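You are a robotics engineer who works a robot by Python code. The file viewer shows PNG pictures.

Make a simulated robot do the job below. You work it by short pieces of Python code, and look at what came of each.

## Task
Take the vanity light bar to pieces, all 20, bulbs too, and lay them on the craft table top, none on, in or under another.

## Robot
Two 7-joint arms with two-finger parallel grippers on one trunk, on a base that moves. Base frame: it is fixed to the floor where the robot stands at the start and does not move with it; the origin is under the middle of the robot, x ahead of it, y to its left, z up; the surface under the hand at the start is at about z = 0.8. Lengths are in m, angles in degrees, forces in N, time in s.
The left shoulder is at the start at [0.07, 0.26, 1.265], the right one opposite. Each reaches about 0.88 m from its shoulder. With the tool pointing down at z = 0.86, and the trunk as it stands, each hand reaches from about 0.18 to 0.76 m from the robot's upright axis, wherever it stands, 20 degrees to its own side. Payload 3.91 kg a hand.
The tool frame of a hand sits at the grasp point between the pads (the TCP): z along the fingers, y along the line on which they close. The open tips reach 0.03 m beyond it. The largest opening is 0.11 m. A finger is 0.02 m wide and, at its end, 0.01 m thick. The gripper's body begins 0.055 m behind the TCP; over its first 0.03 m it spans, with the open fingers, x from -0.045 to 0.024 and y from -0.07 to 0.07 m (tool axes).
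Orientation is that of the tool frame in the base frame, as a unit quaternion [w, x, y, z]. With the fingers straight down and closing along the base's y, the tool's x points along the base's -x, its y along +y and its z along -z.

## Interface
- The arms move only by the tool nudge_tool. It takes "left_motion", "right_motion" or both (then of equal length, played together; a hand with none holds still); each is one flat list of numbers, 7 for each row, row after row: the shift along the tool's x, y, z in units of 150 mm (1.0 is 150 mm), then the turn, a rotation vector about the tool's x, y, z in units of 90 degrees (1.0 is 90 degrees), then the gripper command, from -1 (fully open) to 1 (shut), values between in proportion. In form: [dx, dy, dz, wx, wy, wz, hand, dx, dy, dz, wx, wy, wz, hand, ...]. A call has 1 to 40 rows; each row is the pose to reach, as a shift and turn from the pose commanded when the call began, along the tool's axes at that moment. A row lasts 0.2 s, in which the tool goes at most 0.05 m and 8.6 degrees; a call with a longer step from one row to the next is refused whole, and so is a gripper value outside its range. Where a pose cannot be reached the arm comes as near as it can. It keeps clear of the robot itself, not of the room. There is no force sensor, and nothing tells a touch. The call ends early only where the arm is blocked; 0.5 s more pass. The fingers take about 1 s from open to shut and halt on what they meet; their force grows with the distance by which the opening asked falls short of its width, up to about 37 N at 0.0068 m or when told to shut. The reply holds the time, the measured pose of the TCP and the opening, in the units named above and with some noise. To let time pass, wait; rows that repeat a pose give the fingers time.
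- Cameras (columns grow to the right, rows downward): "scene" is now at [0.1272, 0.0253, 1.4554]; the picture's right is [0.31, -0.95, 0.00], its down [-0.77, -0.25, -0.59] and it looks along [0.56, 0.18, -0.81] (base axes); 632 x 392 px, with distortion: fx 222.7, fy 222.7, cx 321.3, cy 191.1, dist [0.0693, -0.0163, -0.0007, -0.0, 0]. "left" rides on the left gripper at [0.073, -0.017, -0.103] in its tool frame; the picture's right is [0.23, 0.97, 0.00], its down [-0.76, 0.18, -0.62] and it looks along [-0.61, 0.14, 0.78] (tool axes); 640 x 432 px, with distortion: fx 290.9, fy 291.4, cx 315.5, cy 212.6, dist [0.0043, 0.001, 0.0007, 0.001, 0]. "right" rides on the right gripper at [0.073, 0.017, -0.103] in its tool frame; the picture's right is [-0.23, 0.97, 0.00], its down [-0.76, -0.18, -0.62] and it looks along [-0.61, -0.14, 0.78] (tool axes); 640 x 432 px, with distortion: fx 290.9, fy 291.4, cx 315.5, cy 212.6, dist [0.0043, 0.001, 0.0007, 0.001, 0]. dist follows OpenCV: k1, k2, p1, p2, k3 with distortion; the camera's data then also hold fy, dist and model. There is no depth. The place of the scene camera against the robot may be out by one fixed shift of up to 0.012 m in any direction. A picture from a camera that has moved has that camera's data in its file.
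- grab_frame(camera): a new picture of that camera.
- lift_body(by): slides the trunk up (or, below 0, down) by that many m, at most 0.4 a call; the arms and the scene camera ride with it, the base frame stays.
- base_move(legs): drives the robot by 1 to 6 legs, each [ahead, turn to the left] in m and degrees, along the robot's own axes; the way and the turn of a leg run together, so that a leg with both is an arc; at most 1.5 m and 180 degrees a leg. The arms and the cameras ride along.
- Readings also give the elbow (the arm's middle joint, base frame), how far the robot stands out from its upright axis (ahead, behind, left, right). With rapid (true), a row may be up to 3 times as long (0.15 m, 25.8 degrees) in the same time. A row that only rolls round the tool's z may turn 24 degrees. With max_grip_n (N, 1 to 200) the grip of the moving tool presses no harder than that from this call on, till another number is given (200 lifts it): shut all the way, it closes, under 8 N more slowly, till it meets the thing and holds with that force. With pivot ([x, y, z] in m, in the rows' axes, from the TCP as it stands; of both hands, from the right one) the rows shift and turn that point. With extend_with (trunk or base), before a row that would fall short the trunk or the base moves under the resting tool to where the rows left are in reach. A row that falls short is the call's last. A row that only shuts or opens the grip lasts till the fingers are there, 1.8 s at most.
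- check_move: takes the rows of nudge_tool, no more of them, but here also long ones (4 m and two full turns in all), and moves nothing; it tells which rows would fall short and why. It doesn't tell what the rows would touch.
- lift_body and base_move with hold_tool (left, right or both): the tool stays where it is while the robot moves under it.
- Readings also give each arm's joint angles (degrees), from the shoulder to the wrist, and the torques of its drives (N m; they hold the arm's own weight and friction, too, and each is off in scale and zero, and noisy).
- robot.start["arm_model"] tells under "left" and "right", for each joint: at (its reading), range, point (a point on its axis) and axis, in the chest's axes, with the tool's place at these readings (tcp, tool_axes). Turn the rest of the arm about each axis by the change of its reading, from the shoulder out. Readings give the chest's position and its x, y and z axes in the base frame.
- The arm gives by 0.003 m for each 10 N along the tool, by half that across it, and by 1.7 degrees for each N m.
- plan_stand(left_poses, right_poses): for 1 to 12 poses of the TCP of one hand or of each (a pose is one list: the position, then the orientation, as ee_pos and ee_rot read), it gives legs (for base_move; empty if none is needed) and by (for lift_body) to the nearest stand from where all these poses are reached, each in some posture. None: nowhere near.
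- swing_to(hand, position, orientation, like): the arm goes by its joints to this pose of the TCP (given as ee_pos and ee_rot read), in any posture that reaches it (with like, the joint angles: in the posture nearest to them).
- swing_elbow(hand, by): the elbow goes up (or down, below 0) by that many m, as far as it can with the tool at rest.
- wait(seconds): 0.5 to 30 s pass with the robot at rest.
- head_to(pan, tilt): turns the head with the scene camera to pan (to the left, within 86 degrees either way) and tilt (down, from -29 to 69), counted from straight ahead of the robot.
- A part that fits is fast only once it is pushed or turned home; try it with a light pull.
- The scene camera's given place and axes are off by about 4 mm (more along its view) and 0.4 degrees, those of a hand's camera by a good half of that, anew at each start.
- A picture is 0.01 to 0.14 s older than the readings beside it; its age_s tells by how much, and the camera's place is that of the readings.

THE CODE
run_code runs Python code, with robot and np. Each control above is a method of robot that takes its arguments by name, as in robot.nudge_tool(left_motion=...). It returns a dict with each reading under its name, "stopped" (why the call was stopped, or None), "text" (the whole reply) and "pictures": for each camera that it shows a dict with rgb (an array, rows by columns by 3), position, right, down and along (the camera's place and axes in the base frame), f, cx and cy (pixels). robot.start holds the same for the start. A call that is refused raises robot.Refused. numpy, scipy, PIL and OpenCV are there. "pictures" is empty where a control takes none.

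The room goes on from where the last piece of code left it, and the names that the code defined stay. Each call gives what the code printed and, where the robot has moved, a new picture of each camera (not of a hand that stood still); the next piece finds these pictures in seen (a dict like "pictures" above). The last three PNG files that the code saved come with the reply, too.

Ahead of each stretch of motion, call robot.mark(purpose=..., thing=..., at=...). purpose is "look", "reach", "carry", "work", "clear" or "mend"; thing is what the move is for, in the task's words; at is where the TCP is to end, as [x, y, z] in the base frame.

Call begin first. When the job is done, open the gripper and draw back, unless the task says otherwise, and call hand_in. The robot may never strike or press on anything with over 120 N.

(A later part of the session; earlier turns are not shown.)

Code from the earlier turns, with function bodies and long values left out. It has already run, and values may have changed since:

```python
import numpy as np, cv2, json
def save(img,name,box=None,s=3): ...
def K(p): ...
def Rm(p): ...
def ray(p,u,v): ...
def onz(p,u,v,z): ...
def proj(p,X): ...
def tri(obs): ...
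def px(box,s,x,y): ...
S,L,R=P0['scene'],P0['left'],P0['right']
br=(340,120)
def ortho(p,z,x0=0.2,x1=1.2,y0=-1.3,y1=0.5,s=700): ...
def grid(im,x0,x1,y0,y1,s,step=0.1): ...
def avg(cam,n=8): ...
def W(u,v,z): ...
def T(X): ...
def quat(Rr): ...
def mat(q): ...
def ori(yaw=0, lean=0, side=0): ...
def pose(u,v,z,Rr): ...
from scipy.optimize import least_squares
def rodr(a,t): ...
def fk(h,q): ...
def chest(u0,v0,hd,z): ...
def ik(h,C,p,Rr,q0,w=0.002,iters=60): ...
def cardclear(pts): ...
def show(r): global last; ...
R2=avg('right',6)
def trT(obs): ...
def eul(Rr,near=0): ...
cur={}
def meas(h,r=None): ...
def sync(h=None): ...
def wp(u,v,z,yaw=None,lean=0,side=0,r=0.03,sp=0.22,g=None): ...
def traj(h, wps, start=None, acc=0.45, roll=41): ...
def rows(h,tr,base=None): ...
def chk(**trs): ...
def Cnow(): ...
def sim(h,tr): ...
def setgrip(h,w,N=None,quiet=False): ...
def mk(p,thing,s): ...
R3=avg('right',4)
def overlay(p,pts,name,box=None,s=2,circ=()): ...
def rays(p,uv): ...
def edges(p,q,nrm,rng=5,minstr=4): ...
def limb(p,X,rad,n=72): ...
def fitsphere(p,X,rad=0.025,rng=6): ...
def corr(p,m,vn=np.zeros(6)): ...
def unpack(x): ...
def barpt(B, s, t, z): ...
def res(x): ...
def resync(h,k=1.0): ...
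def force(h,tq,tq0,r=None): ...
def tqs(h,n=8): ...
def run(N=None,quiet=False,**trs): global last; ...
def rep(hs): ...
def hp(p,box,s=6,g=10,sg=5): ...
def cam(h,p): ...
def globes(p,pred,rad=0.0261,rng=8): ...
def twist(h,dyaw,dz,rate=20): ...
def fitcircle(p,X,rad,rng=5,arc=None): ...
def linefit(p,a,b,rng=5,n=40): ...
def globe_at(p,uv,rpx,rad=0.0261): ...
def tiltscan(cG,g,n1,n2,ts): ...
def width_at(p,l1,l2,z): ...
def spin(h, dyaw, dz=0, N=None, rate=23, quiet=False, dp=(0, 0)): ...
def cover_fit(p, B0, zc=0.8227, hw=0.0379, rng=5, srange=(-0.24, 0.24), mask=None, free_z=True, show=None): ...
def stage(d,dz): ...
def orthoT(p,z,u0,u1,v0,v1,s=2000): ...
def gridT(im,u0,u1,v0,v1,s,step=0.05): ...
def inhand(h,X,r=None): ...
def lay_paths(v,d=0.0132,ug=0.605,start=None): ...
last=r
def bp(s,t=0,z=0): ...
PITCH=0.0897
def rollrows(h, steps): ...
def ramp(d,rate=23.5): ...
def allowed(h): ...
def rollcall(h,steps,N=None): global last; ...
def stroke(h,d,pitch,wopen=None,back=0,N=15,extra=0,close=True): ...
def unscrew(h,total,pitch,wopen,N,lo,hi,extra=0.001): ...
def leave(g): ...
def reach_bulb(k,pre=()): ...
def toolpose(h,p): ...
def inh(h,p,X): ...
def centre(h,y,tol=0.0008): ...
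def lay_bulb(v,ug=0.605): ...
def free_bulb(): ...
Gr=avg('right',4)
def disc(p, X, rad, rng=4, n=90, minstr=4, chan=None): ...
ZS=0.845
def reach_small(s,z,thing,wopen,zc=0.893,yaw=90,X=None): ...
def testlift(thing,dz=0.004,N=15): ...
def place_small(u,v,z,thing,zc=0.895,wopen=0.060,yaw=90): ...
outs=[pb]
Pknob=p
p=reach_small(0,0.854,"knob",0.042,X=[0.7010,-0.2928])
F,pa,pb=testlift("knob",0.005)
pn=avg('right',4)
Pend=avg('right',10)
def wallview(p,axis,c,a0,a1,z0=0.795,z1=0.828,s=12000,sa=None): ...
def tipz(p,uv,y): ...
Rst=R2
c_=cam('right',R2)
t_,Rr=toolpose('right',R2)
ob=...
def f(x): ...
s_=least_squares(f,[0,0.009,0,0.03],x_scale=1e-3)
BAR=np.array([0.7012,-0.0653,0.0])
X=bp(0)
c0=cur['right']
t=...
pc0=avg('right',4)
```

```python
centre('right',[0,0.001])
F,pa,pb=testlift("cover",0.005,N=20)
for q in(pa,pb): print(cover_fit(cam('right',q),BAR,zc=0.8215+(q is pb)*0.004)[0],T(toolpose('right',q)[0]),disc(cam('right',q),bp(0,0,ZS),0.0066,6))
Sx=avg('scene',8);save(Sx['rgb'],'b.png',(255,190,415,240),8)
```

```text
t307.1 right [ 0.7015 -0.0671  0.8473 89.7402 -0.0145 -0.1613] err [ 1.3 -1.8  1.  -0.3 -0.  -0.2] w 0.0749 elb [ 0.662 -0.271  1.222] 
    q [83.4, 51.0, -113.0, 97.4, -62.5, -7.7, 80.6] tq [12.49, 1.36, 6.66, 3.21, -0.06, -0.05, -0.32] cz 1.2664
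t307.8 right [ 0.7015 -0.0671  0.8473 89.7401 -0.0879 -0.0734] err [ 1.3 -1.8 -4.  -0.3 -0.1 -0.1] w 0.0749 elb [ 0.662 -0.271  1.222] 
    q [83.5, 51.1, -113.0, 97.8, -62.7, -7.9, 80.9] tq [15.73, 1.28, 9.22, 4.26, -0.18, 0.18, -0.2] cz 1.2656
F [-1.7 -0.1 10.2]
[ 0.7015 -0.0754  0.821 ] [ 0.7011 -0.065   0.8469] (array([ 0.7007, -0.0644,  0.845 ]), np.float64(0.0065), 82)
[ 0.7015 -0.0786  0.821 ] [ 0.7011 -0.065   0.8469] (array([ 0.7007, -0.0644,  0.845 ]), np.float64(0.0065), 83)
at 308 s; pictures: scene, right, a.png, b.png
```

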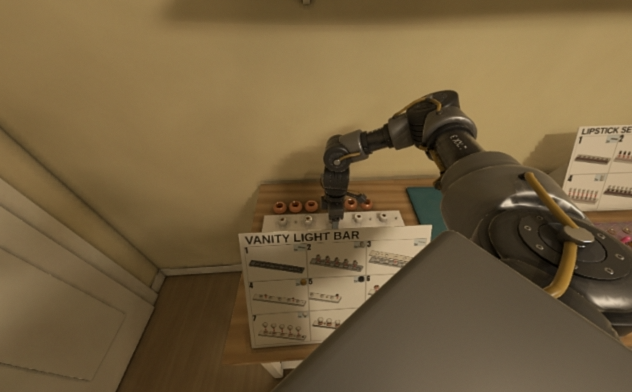

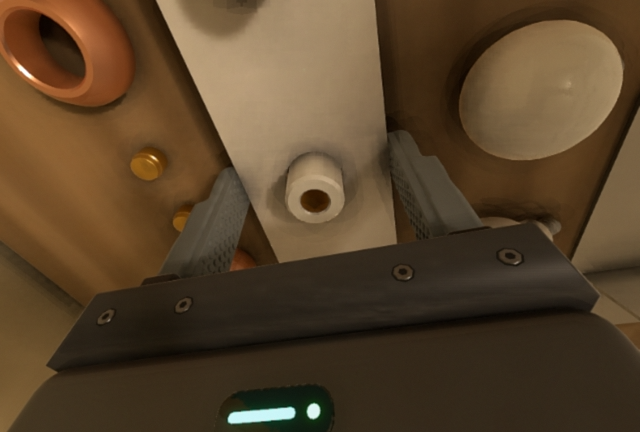

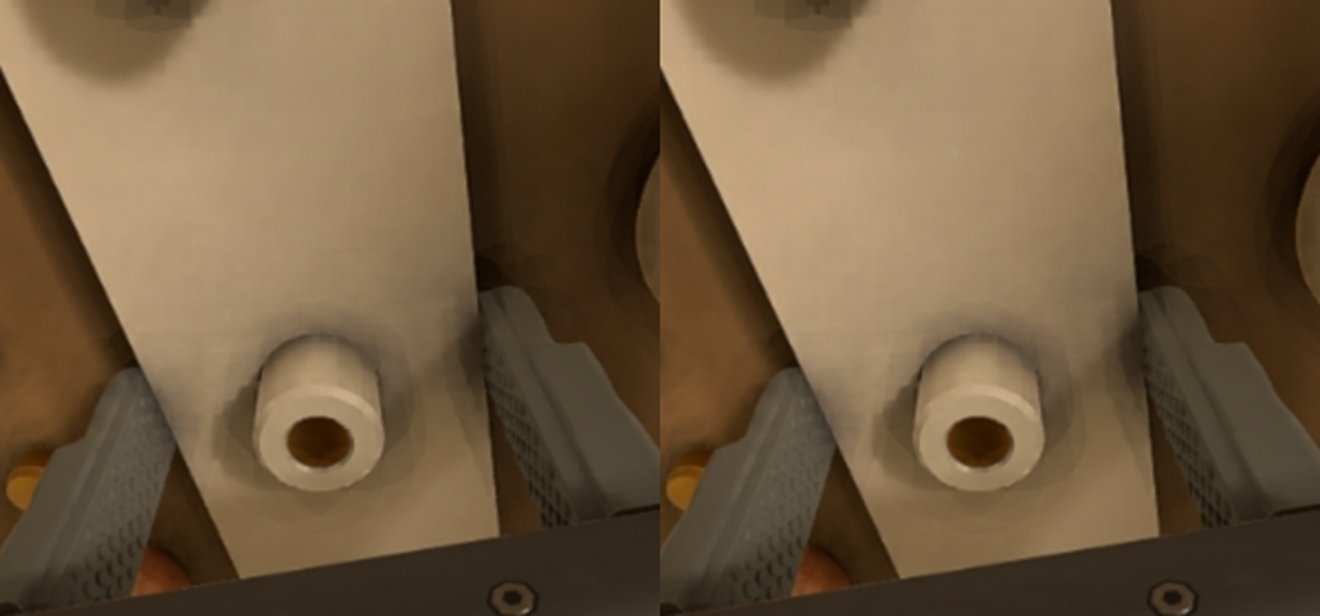

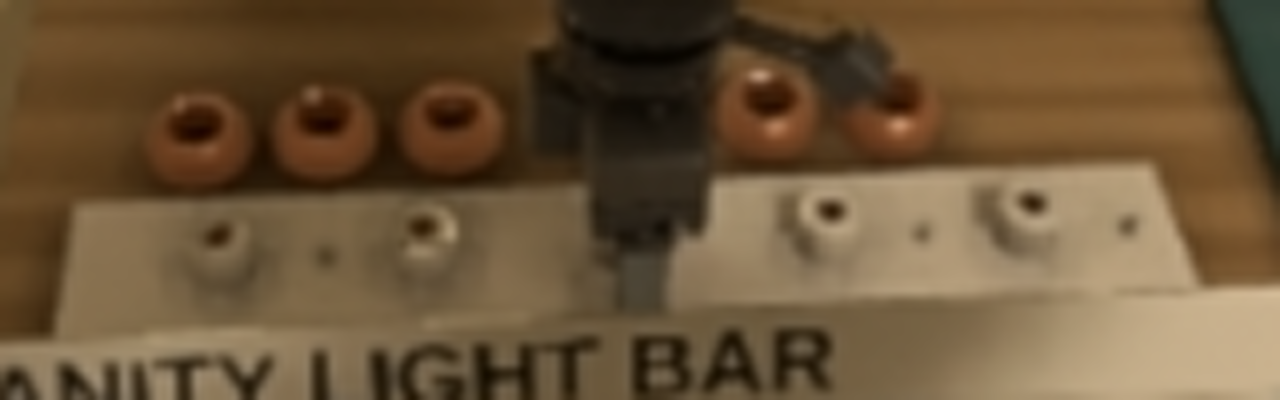

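```python
mk("mend","cover",[0.7002,-0.0653,0.848])
s=cur['right'].copy();s[2]=0.848
run(right=[np.r_[s,0],np.r_[s,0.083]])
F,pa,pb=testlift("cover",0.004,N=20)
for q in(pa,pb): print(cover_fit(cam('right',q),BAR,zc=0.8215+(q is pb)*0.002)[0],T(toolpose('right',q)[0]),disc(cam('right',q),bp(0,0,ZS),0.0066,6))
```

```text
t309.1 right [ 0.7005 -0.0661  0.848  89.7401 -0.0879 -0.0734] err [ 0.3 -0.8  0.  -0.3 -0.1 -0.1] w 0.0829 elb [ 0.66  -0.268  1.227] 
    q [83.5, 51.0, -112.8, 97.5, -62.8, -7.7, 80.7] tq [12.33, 2.38, 6.73, 3.26, -0.04, -0.07, -0.36] cz 1.265
t310.1 right [ 0.7007 -0.0668  0.8476 89.74   -0.1759 -0.1468] err [ 0.5 -1.5 -0.4 -0.3 -0.2 -0.1] w 0.0749 elb [ 0.66  -0.266  1.226] 
    q [83.5, 51.1, -112.8, 97.7, -62.8, -7.8, 80.7] tq [11.71, 1.28, 6.56, 4.61, -0.12, 0.46, -0.31] cz 1.265
t310.8 right [ 0.7009 -0.0667  0.8476 89.9014 -0.2493 -0.0585] err [ 0.7 -1.4 -4.4 -0.1 -0.2 -0.1] w 0.0749 elb [ 0.66  -0.266  1.226] 
    q [83.6, 51.0, -112.7, 97.8, -63.1, -7.8, 80.9] tq [15.41, 1.46, 8.95, 3.04, 0.22, 0.01, -0.35] cz 1.2651
F [3.4 0.8 6. ]
[ 0.7    -0.013   0.8205] [ 0.6996 -0.0667  0.8476] (array([ 0.6991, -0.0658,  0.845 ]), np.float64(0.0065), 83)
[ 0.7009 -0.0872  0.8209] [ 0.7005 -0.0666  0.848 ] (array([ 0.7001, -0.0656,  0.845 ]), np.float64(0.0065), 82)
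at 311 s; pictures: scene, a.png
```

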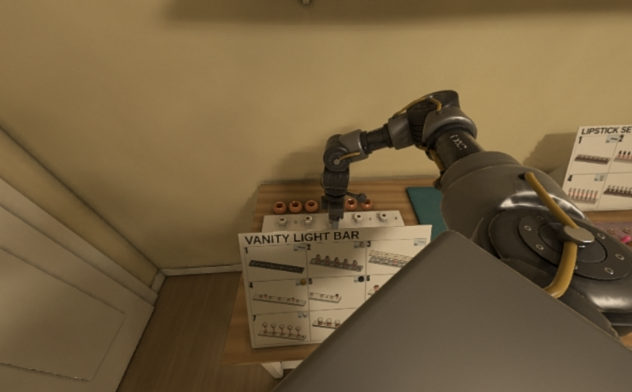

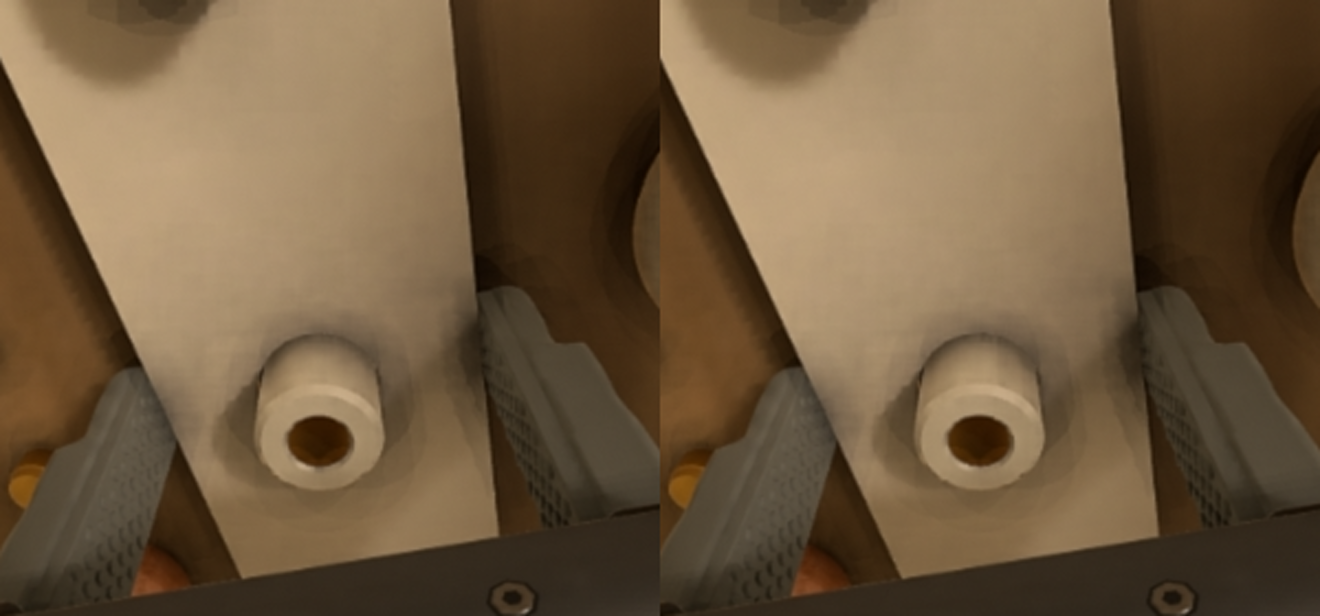

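```python
mk("mend","cover",[0.7002,-0.0653,0.8495])
s=cur['right'].copy();s[2]=0.8495;s[0]+=0.0004
run(right=[np.r_[s,0],np.r_[s,0.083]])
F,pa,pb=testlift("cover",0.004,N=20)
for q in(pa,pb):
    x=cover_fit(cam('right',q),BAR,zc=0.8215+(q is pb)*0.002)[0];tp=T(toolpose('right',q)[0]);print(x,tp,tp[2]-x[2],disc(cam('right',q),bp(0,0,ZS),0.0066,6))
```

```text
t311.7 right [ 0.6998 -0.0652  0.8496 89.9014 -0.2493 -0.0585] err [-0.8  0.1  0.1 -0.1 -0.2 -0.1] w 0.083 elb [ 0.659 -0.268  1.226] 
    q [83.6, 50.9, -112.7, 97.6, -63.2, -7.7, 80.8] tq [12.12, 2.35, 6.62, 3.33, -0.07, -0.04, -0.3] cz 1.2663
t313.0 right [ 0.6999 -0.0653  0.8493 89.9014 -0.2493 -0.0585] err [-0.7  0.  -0.2 -0.1 -0.2 -0.1] w 0.0749 elb [ 0.659 -0.268  1.226] 
    q [83.6, 50.9, -112.6, 97.6, -63.2, -7.7, 80.8] tq [13.5, 1.99, 7.16, 2.75, -0.24, -0.67, -0.16] cz 1.2663
t313.7 right [ 0.7    -0.0653  0.8493 89.9897 -0.3228  0.0298] err [-0.6  0.  -4.2 -0.  -0.3  0. ] w 0.0749 elb [ 0.659 -0.268  1.226] 
    q [83.6, 50.9, -112.6, 97.8, -63.4, -7.7, 81.0] tq [17.35, 3.24, 9.6, 2.74, -0.46, -0.19, -0.35] cz 1.2654
F [-1.5 -0.9 11.5]
[0.7015 0.0876 0.8203] [ 0.7011 -0.0654  0.8485] 0.0281914014949165 (array([ 0.7007, -0.0658,  0.845 ]), np.float64(0.0064), 90)
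[0.7017 0.0964 0.8203] [ 0.7013 -0.0655  0.8486] 0.028247663788868893 (array([ 0.7008, -0.0659,  0.845 ]), np.float64(0.0064), 90)
at 314 s; pictures: scene, a.png
```

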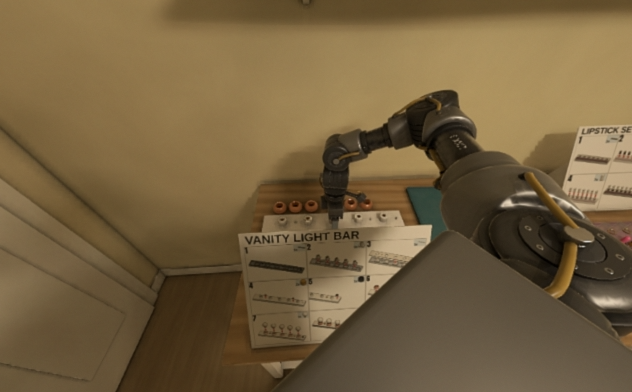

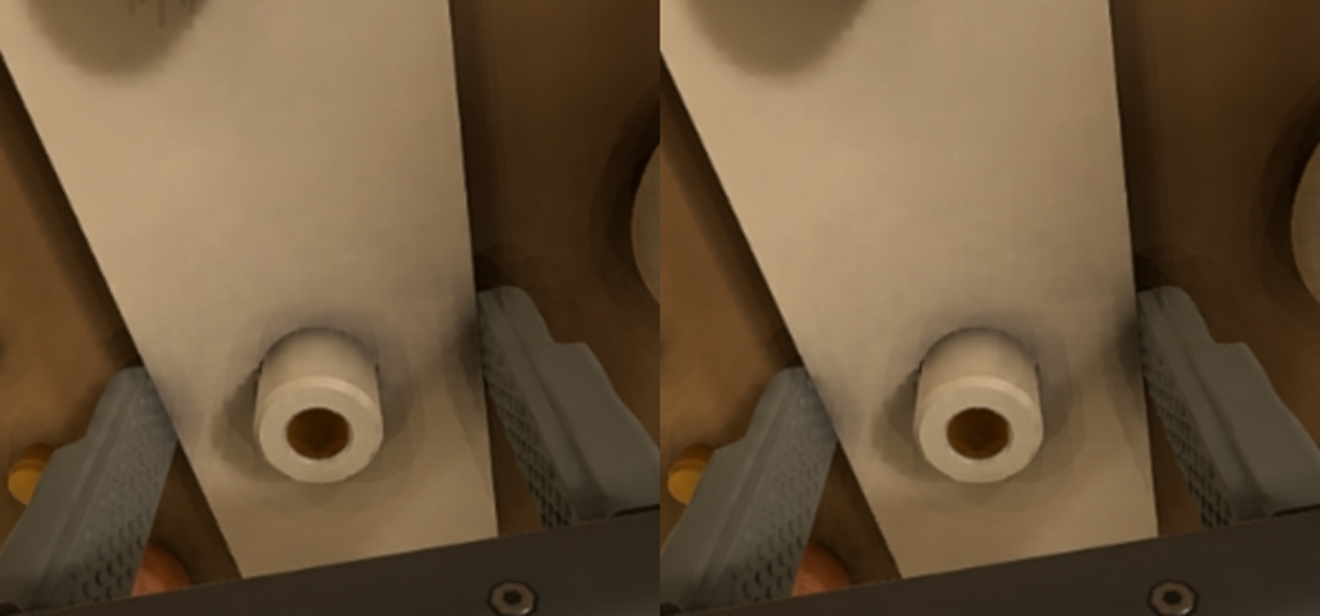

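```python
mk("work","cover",[0.7006,-0.0653,0.8565])
s=cur['right'];tqf=np.array([12.12, 2.35, 6.62, 3.33, -0.07, -0.04, -0.3])
run(N=3.5,right=[np.r_[s[:2],s[2]+d,s[3:],0] for d in(0.0003,0.0008,0.0015,0.0022,0.003)]);print(force('right',last['right_joint torques'],tqf))
pc=avg('right',3)
x=cover_fit(cam('right',pc),BAR,zc=0.825)[0];tp=T(toolpose('right',pc)[0]);print(x,tp,tp[2]-x[2],disc(cam('right',pc),bp(0,0,ZS),0.0066,6))
save(np.hstack([pb['rgb'][:280,170:470],pc['rgb'][:280,170:470]]),'a.png',None,2.2)
```

```text
t315.0 right [ 0.7002 -0.0654  0.8568 89.9897 -0.3228  0.0298] err [-0.4 -0.1  0.3 -0.  -0.3  0. ] w 0.0749 elb [ 0.661 -0.27   1.231] 
    q [84.5, 51.2, -112.3, 98.5, -64.4, -7.3, 81.3] tq [13.25, 1.51, 7.45, 3.82, 0.04, 0.17, -0.23] cz 1.2659
[-1.1  0.7  3.2]
[ 0.701  -0.0253  0.8281] [ 0.7006 -0.0652  0.8577] 0.02951645682904147 (array([ 0.7011, -0.0651,  0.845 ]), np.float64(0.0065), 87)
at 315 s; pictures: scene, right, a.png
```

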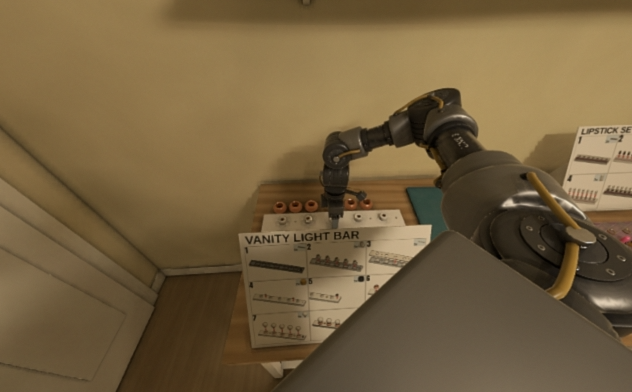

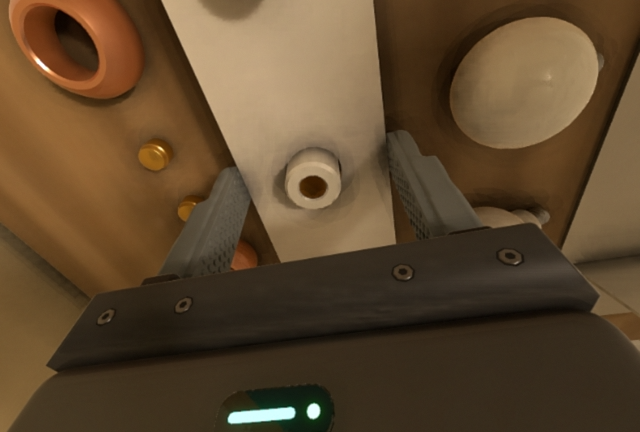

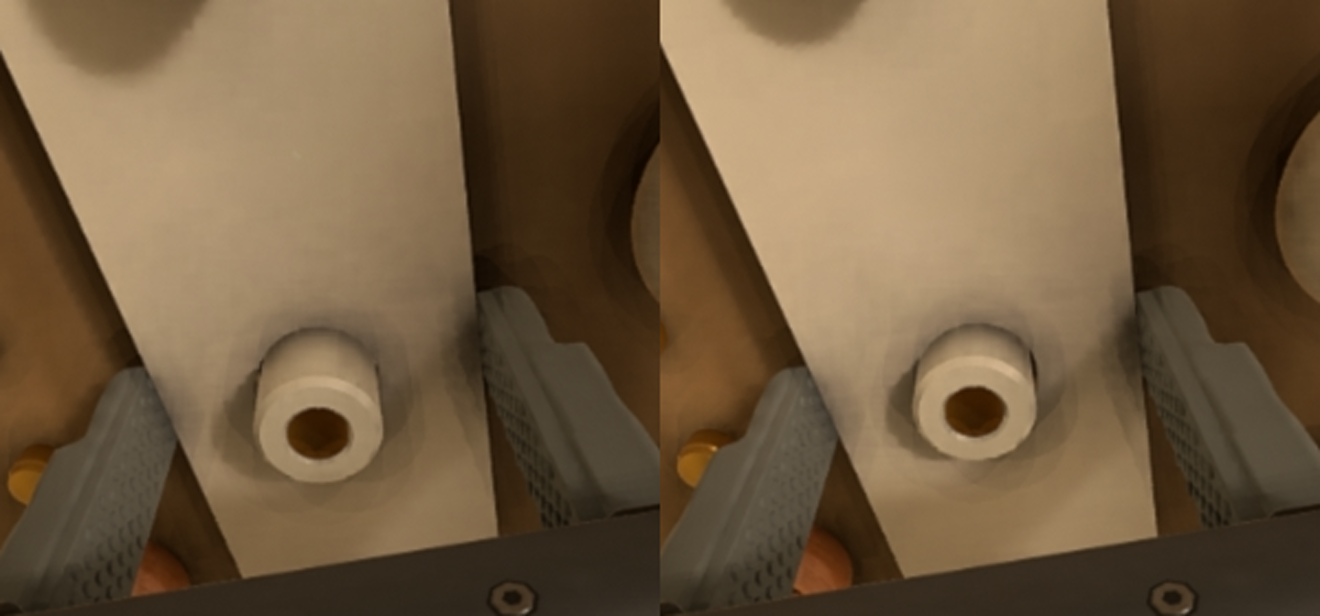

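```python
mk("carry","cover",[0.867,-0.045,0.831])
s=cur['right']
run(N=18,right=traj('right',[wp(s[0],s[1],s[2]+0.006,sp=0.012)]))
pd=avg('right',3)
x=cover_fit(cam('right',pd),BAR,zc=0.834)[0];tp=T(toolpose('right',pd)[0]);print(x,tp,tp[2]-x[2],disc(cam('right',pd),bp(0,0,ZS),0.0066,6),force('right',last['right_joint torques'],tqf))
Sx=avg('scene',8);save(Sx['rgb'],'b.png',(255,190,415,240),8)
```

```text
t316.1 right [ 0.7016 -0.0656  0.8618 89.9897 -0.3228  0.0298] err [ 1.  -0.3 -0.7 -0.  -0.3  0. ] w 0.0748 elb [ 0.662 -0.27   1.231] 
    q [85.0, 51.4, -112.0, 98.8, -65.0, -6.9, 81.5] tq [13.12, 1.71, 7.24, 3.13, -0.19, 0.08, -0.29] cz 1.2659
[ 0.7011 -0.1155  0.8329] [ 0.7008 -0.065   0.8624] 0.029572817069703383 (array([ 0.7004, -0.0655,  0.845 ]), np.float64(0.0064), 90) [-0.4 -0.1  2.8]
at 316 s; pictures: scene, right, b.png
```

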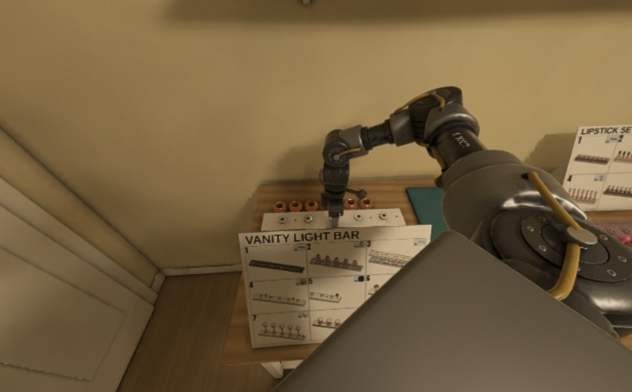

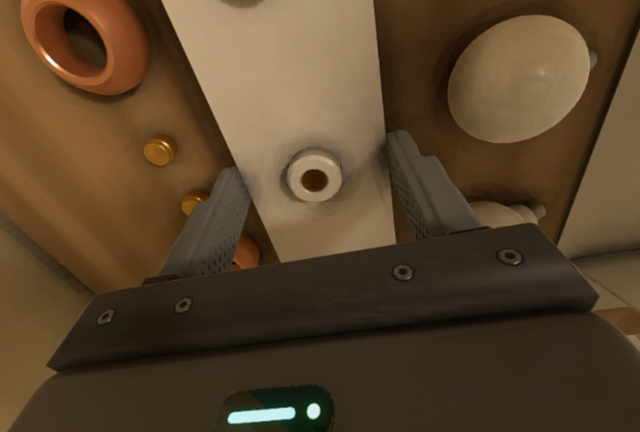

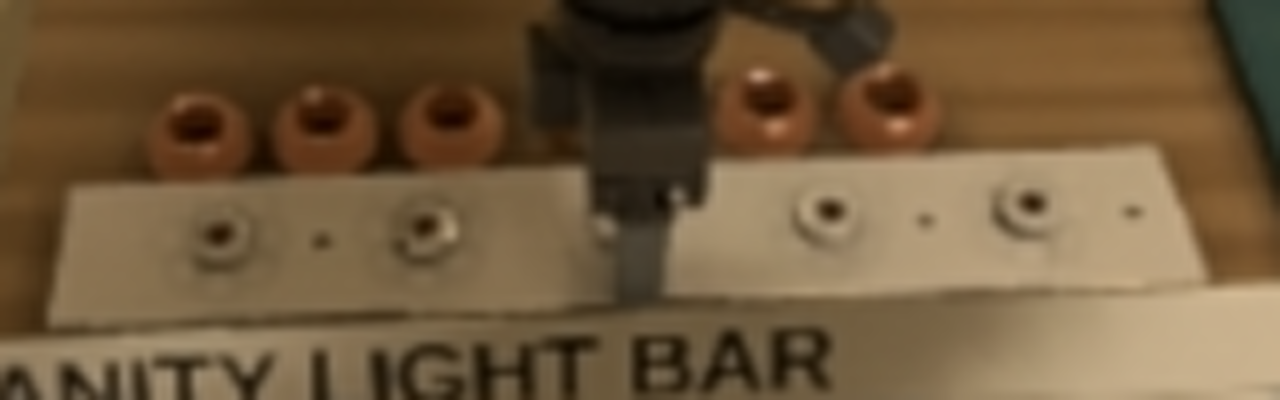

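```python
s=cur['right']
run(right=traj('right',[wp(s[0],s[1],0.892,sp=0.03)]))
pd=avg('right',3)
x=cover_fit(cam('right',pd),BAR,zc=0.8625)[0];tp=T(toolpose('right',pd)[0]);print(x,tp,tp[2]-x[2],force('right',last['right_joint torques'],tqf))
Sx=avg('scene',8);save(Sx['rgb'],'b.png',(255,180,415,240),8)
t=traj('right',[wp(0.866,-0.047,0.888,90,sp=0.09,r=0.015),wp(0.866,-0.047,0.842,90,sp=0.06)]);sim('right',t);chk(right=t+[np.r_[0.866,-0.047,0.829,90,0,0,0]])
```

```text
t318.4 right [ 0.7001 -0.0653  0.8914 89.9897 -0.3228  0.0298] err [-0.5 -0.  -0.6 -0.  -0.3  0. ] w 0.0748 elb [ 0.661 -0.276  1.243] 
    q [88.1, 52.6, -110.6, 101.8, -68.8, -5.6, 83.4] tq [12.71, 0.58, 7.4, 3.23, -0.03, -0.08, -0.31] cz 1.2659
[ 0.7002 -0.0496  0.8629] [ 0.6999 -0.0653  0.8924] 0.029528439593784928 [0.  0.7 1.3]
right sim: err 0.0001 card 0.182 minelbow 38 q [  81.   31. -120.   38.  -61.   21.   50.] elbow [ 0.661 -0.14   1.198]
15 rows: every row is in reach
at 318 s; pictures: scene, right, b.png
```

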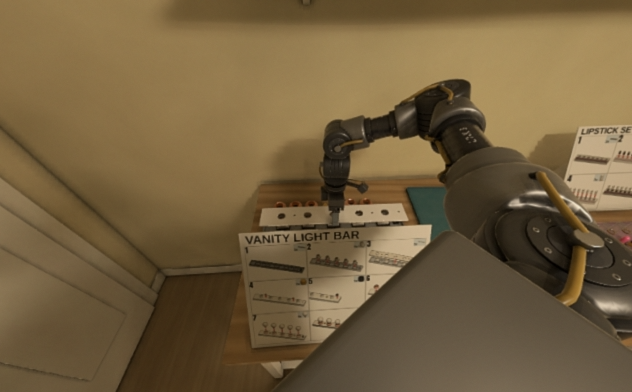

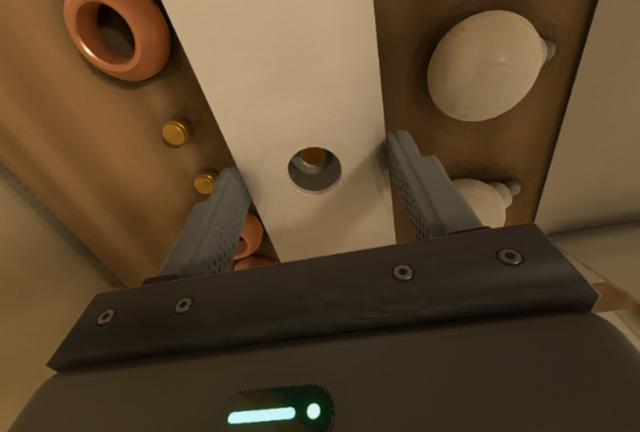

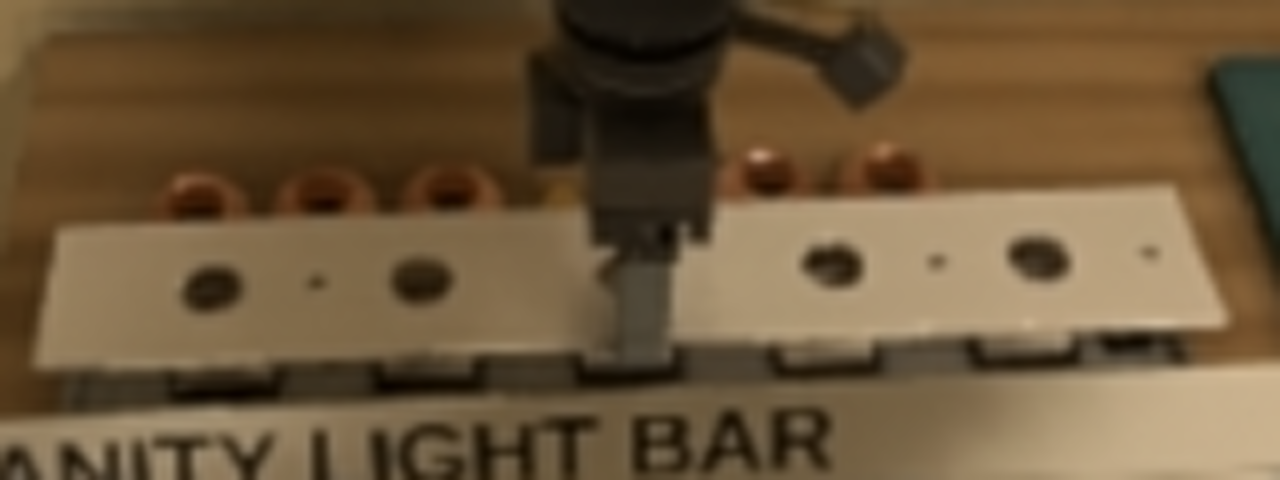

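```python
run(right=t)
pd=avg('right',3);CB=np.array([0.866,-0.047,0])
x=cover_fit(cam('right',pd),CB,zc=0.8125)[0];tp=T(toolpose('right',pd)[0]);print(x,tp,tp[2]-x[2])
Sx=avg('scene',8);save(Sx['rgb'],'b.png',(255,170,415,240),8)
```

```text
t321.6 right [ 0.8665 -0.0457  0.8417 89.9894 -0.1763 -0.1465] err [ 0.5  1.3 -0.3 -0.  -0.2 -0.1] w 0.0748 elb [ 0.66  -0.141  1.198] 
    q [81.5, 31.4, -118.9, 39.3, -61.9, 19.7, 49.8] tq [17.44, 2.4, 4.75, -0.12, -0.02, -0.12, -0.29] cz 1.2604
[0.8665 0.0688 0.8133] [ 0.866  -0.0463  0.8429] 0.029539724348041085
at 322 s; pictures: scene, right, b.png
```

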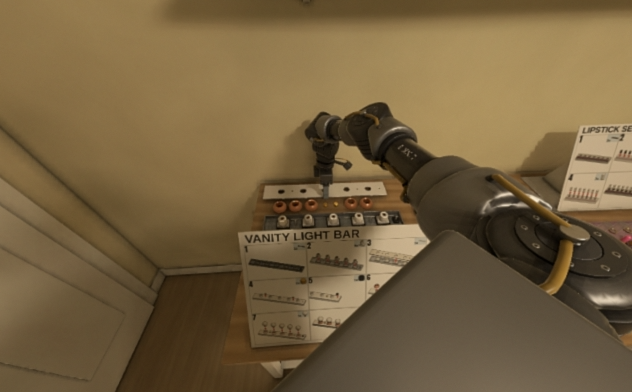

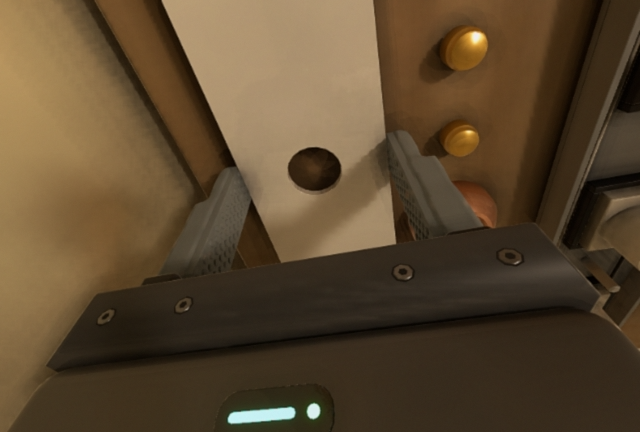

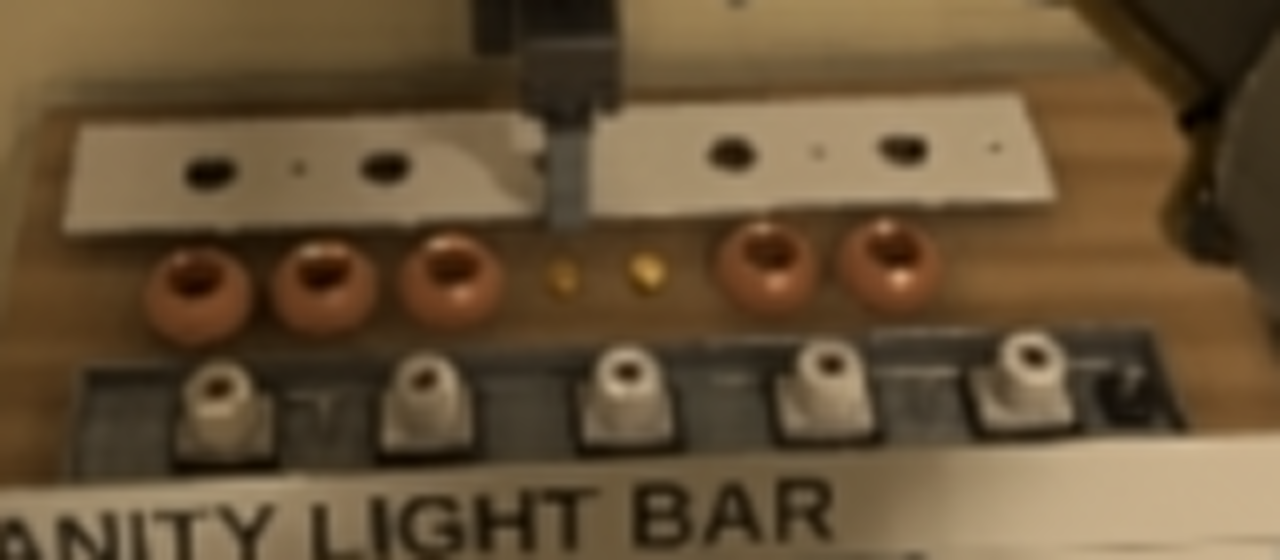

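```python
tq0=np.array(last['right_joint torques'])
run(right=traj('right',[wp(0.866,-0.047,0.8313,90,sp=0.025)]));print(force('right',last['right_joint torques'],tq0))
mk("clear","cover",[0.866,-0.047,0.89])
setgrip('right',0.088)
pd=avg('right',3);print(cover_fit(cam('right',pd),CB,zc=0.803),T(toolpose('right',pd)[0]))
p=reach_small(0,0.857,"socket",0.046,zc=0.897)
Ps3=p;c_=cam('right',p);X=disc(c_,bp(0,0,ZS),0.0066);y=inh('right',p,X[0]);print(X,y*1e3)
save(p['rgb'],'a.png',(170,0,470,270),3.5)
```

```text
t322.6 right [ 0.8659 -0.0457  0.8307 89.828  -0.4109 -0.044 ] err [-0.1  1.3 -0.6 -0.2 -0.4 -0. ] w 0.0748 elb [ 0.661 -0.138  1.189] 
    q [80.2, 30.5, -119.3, 37.3, -61.0, 20.4, 49.5] tq [17.73, 2.6, 4.4, -0.13, -0.04, -0.1, -0.3] cz 1.2604
[-0.1 -0.2  0.5]
t323.1 right [ 0.866  -0.0455  0.831  89.828  -0.1761 -0.1468] err [ 0.   1.5 -0.3 -0.2 -0.2 -0.1] w 0.0887 elb [ 0.658 -0.137  1.186] 
    q [80.1, 30.5, -119.2, 37.2, -60.9, 20.6, 49.4] tq [16.55, 2.57, 4.08, -0.48, -0.16, -0.01, -0.33] cz 1.2604
(array([0.8663, 0.056 , 0.8013]), [np.int64(39), np.int64(44)]) [ 0.866  -0.0456  0.8316]
right sim: err 0.0001 card 0.176 minelbow 38 q [  83.   52. -109.   99.  -67.   -8.   81.] elbow [ 0.659 -0.274  1.22 ]
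t325.6 right [ 0.7019 -0.0642  0.8574 89.8284 -0.1468  0.1761] err [ 0.7  1.1  0.4 -0.2 -0.1  0.2] w 0.0456 elb [ 0.656 -0.268  1.231] 
    q [85.3, 51.1, -113.3, 98.3, -63.9, -6.6, 81.4] tq [12.46, 1.77, 6.87, 3.16, -0.15, 0.01, -0.37] cz 1.2638
(array([ 0.7017, -0.0645,  0.845 ]), np.float64(0.0065), 90) [-0.1529  0.4384 13.0404]
at 326 s; pictures: scene, right, a.png
```

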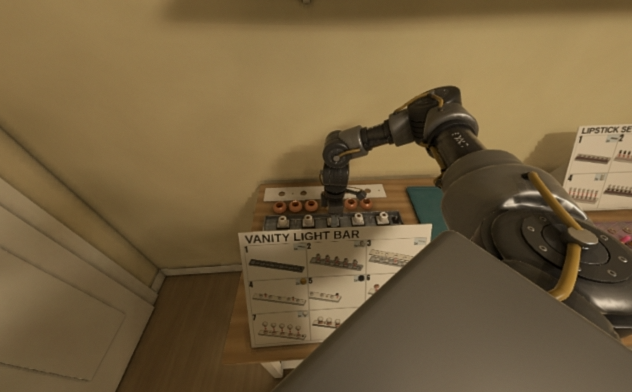

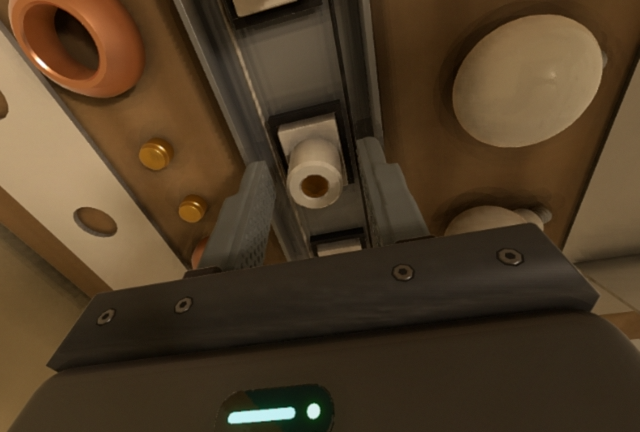

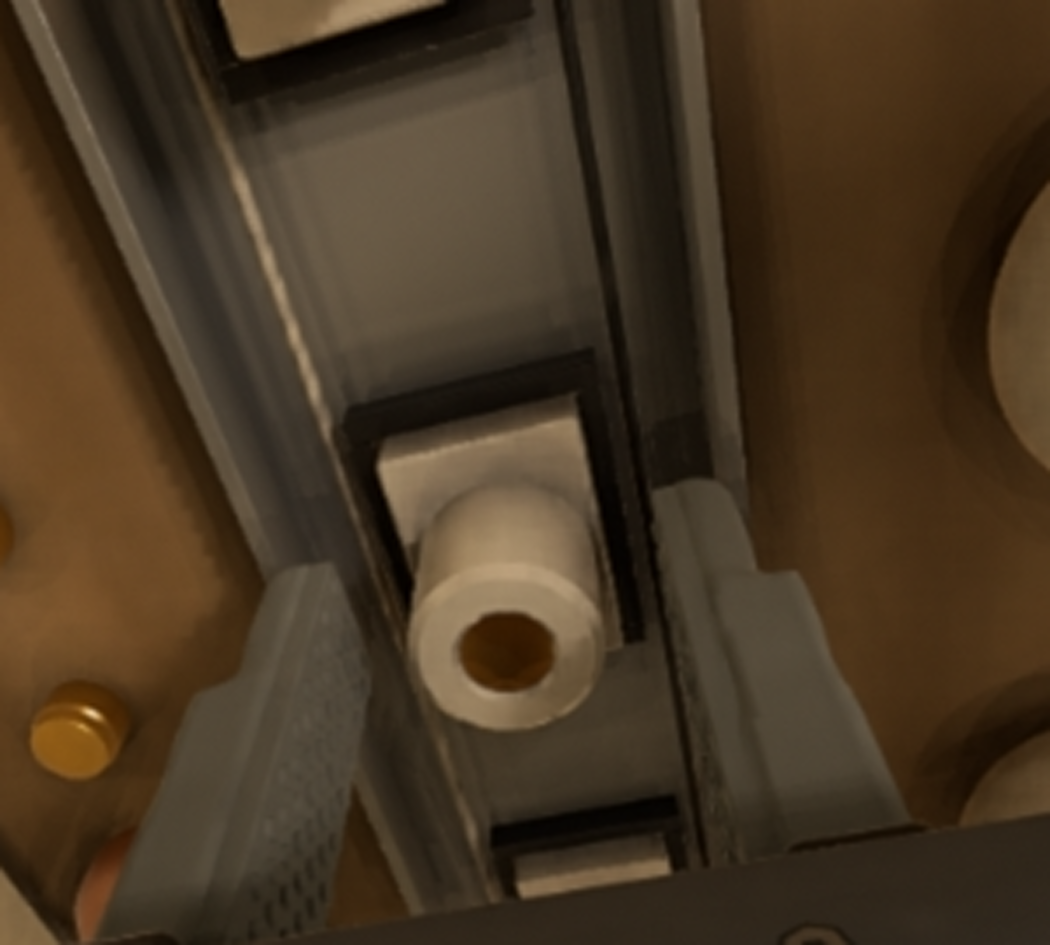

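```python
for z in(0.810,0.814,0.818): print(z,[np.round(T(onz(c_,*px((170,0),3.5,x,y),z))[:2],4) for x,y in((380,465),(577,402),(622,645))])
F,pa,pb=testlift("socket",0.005,N=15)
for q in(pa,pb): print(disc(cam('right',q),bp(0,0,ZS+(q is pb)*0.005),0.0066,6))
```

```text
0.81 [array([ 0.7182, -0.0804]), array([ 0.6866, -0.0829]), array([ 0.6872, -0.0391])]
0.814 [array([ 0.7173, -0.0819]), array([ 0.6865, -0.0844]), array([ 0.6871, -0.0417])]
0.818 [array([ 0.7163, -0.0835]), array([ 0.6864, -0.0859]), array([ 0.687 , -0.0443])]
t327.3 right [ 0.7019 -0.0652  0.8568 89.8277 -0.1908 -0.3082] err [ 0.7  0.1 -0.2 -0.2 -0.2 -0.3] w 0.0262 elb [ 0.656 -0.268  1.231] 
    q [85.3, 51.2, -113.3, 98.7, -63.9, -7.1, 81.6] tq [12.61, 1.74, 6.73, 2.71, 0.0, -0.18, -0.32] cz 1.2638
t328.0 right [ 0.7025 -0.0659  0.8621 89.8277 -0.1908 -0.3082] err [ 1.3 -0.6  0.1 -0.2 -0.2 -0.3] w 0.0262 elb [ 0.661 -0.27   1.234] 
    q [85.8, 51.4, -113.1, 99.1, -64.4, -7.0, 81.8] tq [13.02, 1.73, 7.06, 3.06, -0.15, -0.28, -0.25] cz 1.2638
F [-0.1 -0.4  1.6]
(array([ 0.701, -0.066,  0.845]), np.float64(0.0065), 73)
(array([ 0.7019, -0.0656,  0.85  ]), np.float64(0.0065), 78)
at 328 s; pictures: scene, right, a.png
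```

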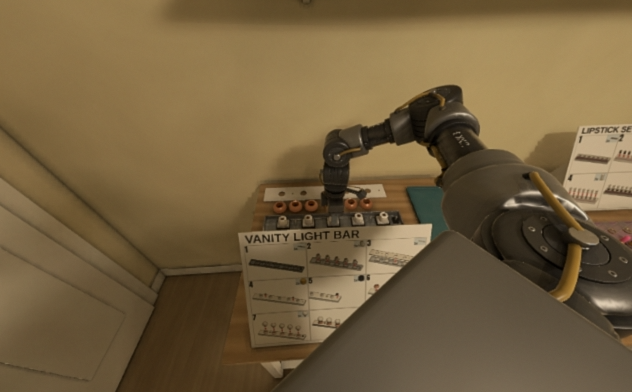

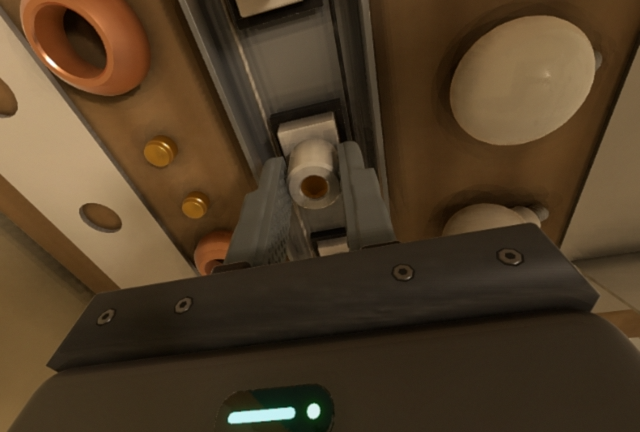

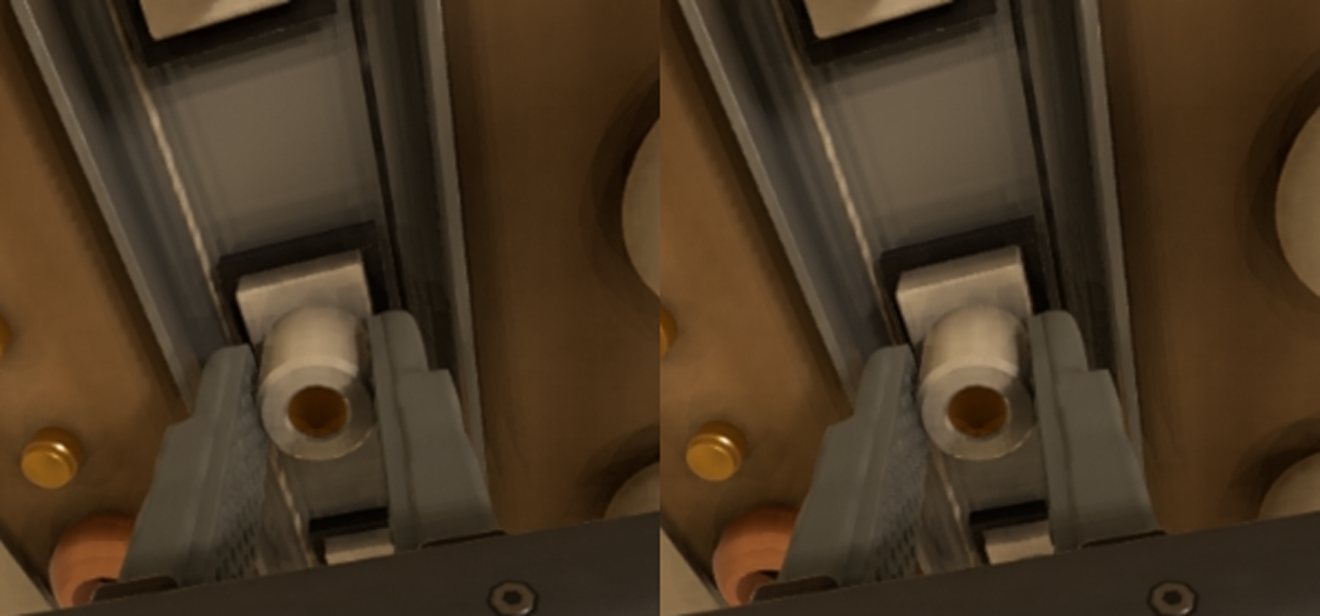

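```python
ce=cam('right',Pend);print('mat edge',[np.round(T(onz(ce,x,y,0.801))[:2],4) for x,y in((2,173),(320,111),(636,49))],[np.round(T(onz(cam('right',pn),x,y,0.801))[:2],4) for x,y in((2,33),(140,2))])
def place_socket(u,v,z=0.8535):
    s=cur['right'];mk("carry","socket",[u,v,z])
    t=traj('right',[wp(s[0],s[1],0.913,90,r=0.012,sp=0.10),wp(u,v,0.908,90,r=0.025),wp(u,v,z+0.008,90,r=0.004,sp=0.14),wp(u,v,z,90,sp=0.025)])
    sim('right',t);run(right=t)
    pa=avg('right',2);tq=np.array(last['right_joint torques'])
    mk("clear","socket",[u,v,0.9])
    setgrip('right',0.046,quiet=True);print('force before release',force('right',tq,last['right_joint torques']))
    pb=avg('right',3);c_=cam('right',pb);X=disc(c_,[u,v,0.842],0.0066,6);print('socket top',X)
    save(np.hstack([pa['rgb'][:280,170:470],pb['rgb'][:280,170:470]]),'b.png',None,2.2);return pa,pb
pa,pb=place_socket(0.862,-0.340)
```

```text
mat edge [array([ 0.8201, -0.3803]), array([ 0.6513, -0.3732]), array([ 0.5236, -0.3676])] [array([ 0.857 , -0.3847]), array([ 0.7741, -0.3794])]
right sim: err 0.0001 card 0.176 minelbow 45 q [  82.   61. -122.   45.  -57.   23.   27.] elbow [ 0.639 -0.334  1.218]
t331.6 right [ 0.8631 -0.3422  0.8517 89.9015  0.088   0.0733] err [ 1.1 -2.2 -1.8 -0.1  0.1  0.1] w 0.0262 elb [ 0.638 -0.336  1.219] 
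    q [82.7, 61.2, -121.9, 45.7, -58.3, 22.8, 27.1] tq [11.36, 3.36, 4.54, -0.32, -0.17, -0.1, -0.32] cz 1.2575
force before release [0. 0. 0.]
socket top (array([ 0.8608, -0.3424,  0.842 ]), np.float64(0.0063), 90)
at 332 s; pictures: scene, right, b.png
```

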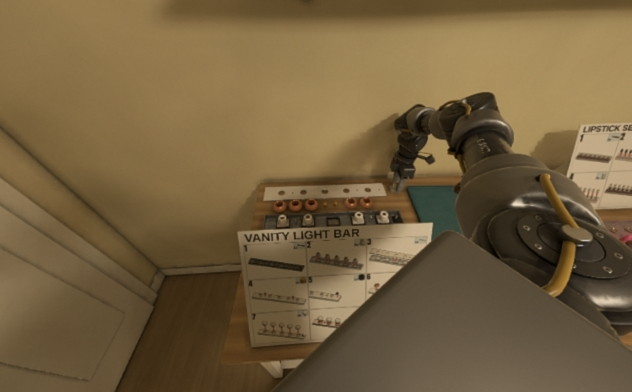

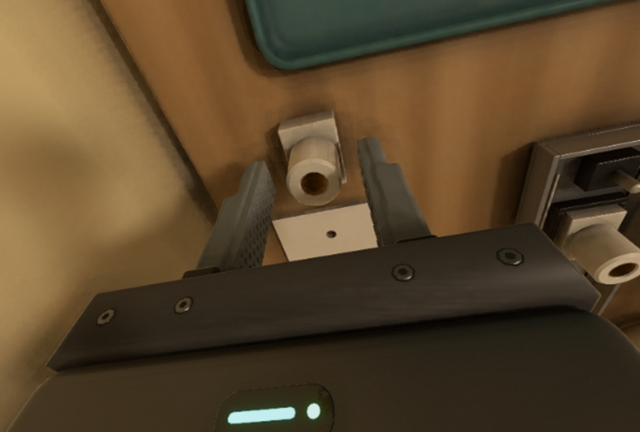

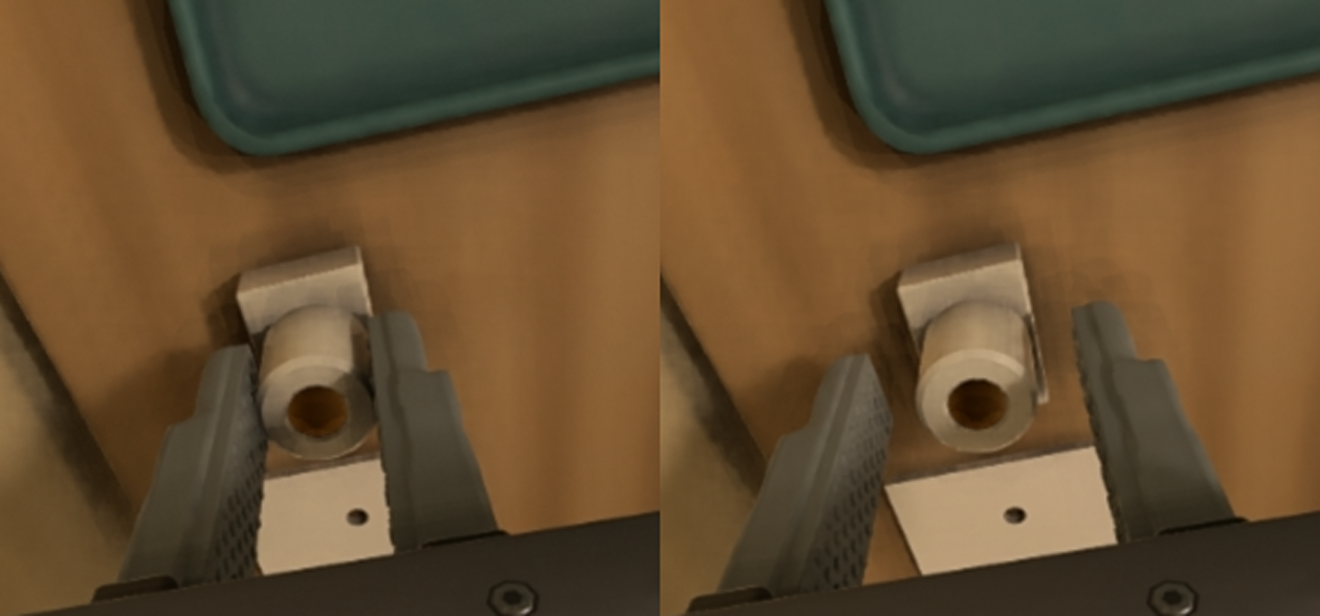

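```python
def grab_socket(k):
    p=reach_small(k*PITCH,0.857,"socket",0.046,zc=0.899)
    c_=cam('right',p);X=disc(c_,bp(k*PITCH,0,ZS),0.0066,6);y=inh('right',p,X[0]);print(X,y*1e3);assert np.linalg.norm(y[:2])<0.004
    centre('right',y,0.0015)
    F,pa,pb=testlift("socket",0.005,N=15)
    tops=[disc(cam('right',q),bp(k*PITCH,0,ZS+(q is pb)*0.004),0.0066,6) for q in(pa,pb)];print(tops);return F,pa,pb
F,pa,pb=grab_socket(-2)
```

```text
right sim: err 0.0001 card 0.176 minelbow 47 q [  88.   76. -118.  103.  -61.   -7.   60.] elbow [ 0.594 -0.418  1.239]
t334.7 right [ 0.7019 -0.2429  0.8579 89.8282  0.0147  0.1614] err [ 0.7  1.8  0.9 -0.2  0.   0.2] w 0.046 elb [ 0.593 -0.417  1.24 ] 
    q [82.9, 75.8, -112.3, 102.1, -61.9, -7.6, 59.8] tq [7.85, 3.15, 6.83, 3.41, -0.09, -0.06, -0.37] cz 1.2638
(array([ 0.7011, -0.2453,  0.845 ]), np.float64(0.0065), 90) [ 1.8817  1.047  12.9949]
t336.7 right [ 0.7014 -0.245   0.8572 89.9015  0.0148  0.1613] err [ 1.2  1.6  0.2 -0.1  0.   0.2] w 0.0262 elb [ 0.594 -0.418  1.236] 
    q [82.7, 76.0, -112.3, 102.1, -61.7, -7.6, 59.6] tq [7.31, 2.45, 6.71, 2.85, -0.11, 0.0, -0.34] cz 1.2638
t337.4 right [ 0.7008 -0.246   0.8608 89.8281  0.0881  0.0734] err [ 0.6  0.6 -1.2 -0.2  0.1  0.1] w 0.0262 elb [ 0.588 -0.418  1.24 ] 
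    q [83.2, 76.4, -112.0, 102.6, -62.4, -7.6, 59.8] tq [7.61, 2.95, 6.66, 3.25, -0.17, 0.02, -0.35] cz 1.2638
F [-0.5 -0.1  1.4]
[(array([ 0.7018, -0.2442,  0.845 ]), np.float64(0.0064), 77), (array([ 0.7003, -0.2453,  0.849 ]), np.float64(0.0064), 76)]
at 337 s; pictures: scene, right, a.png
```

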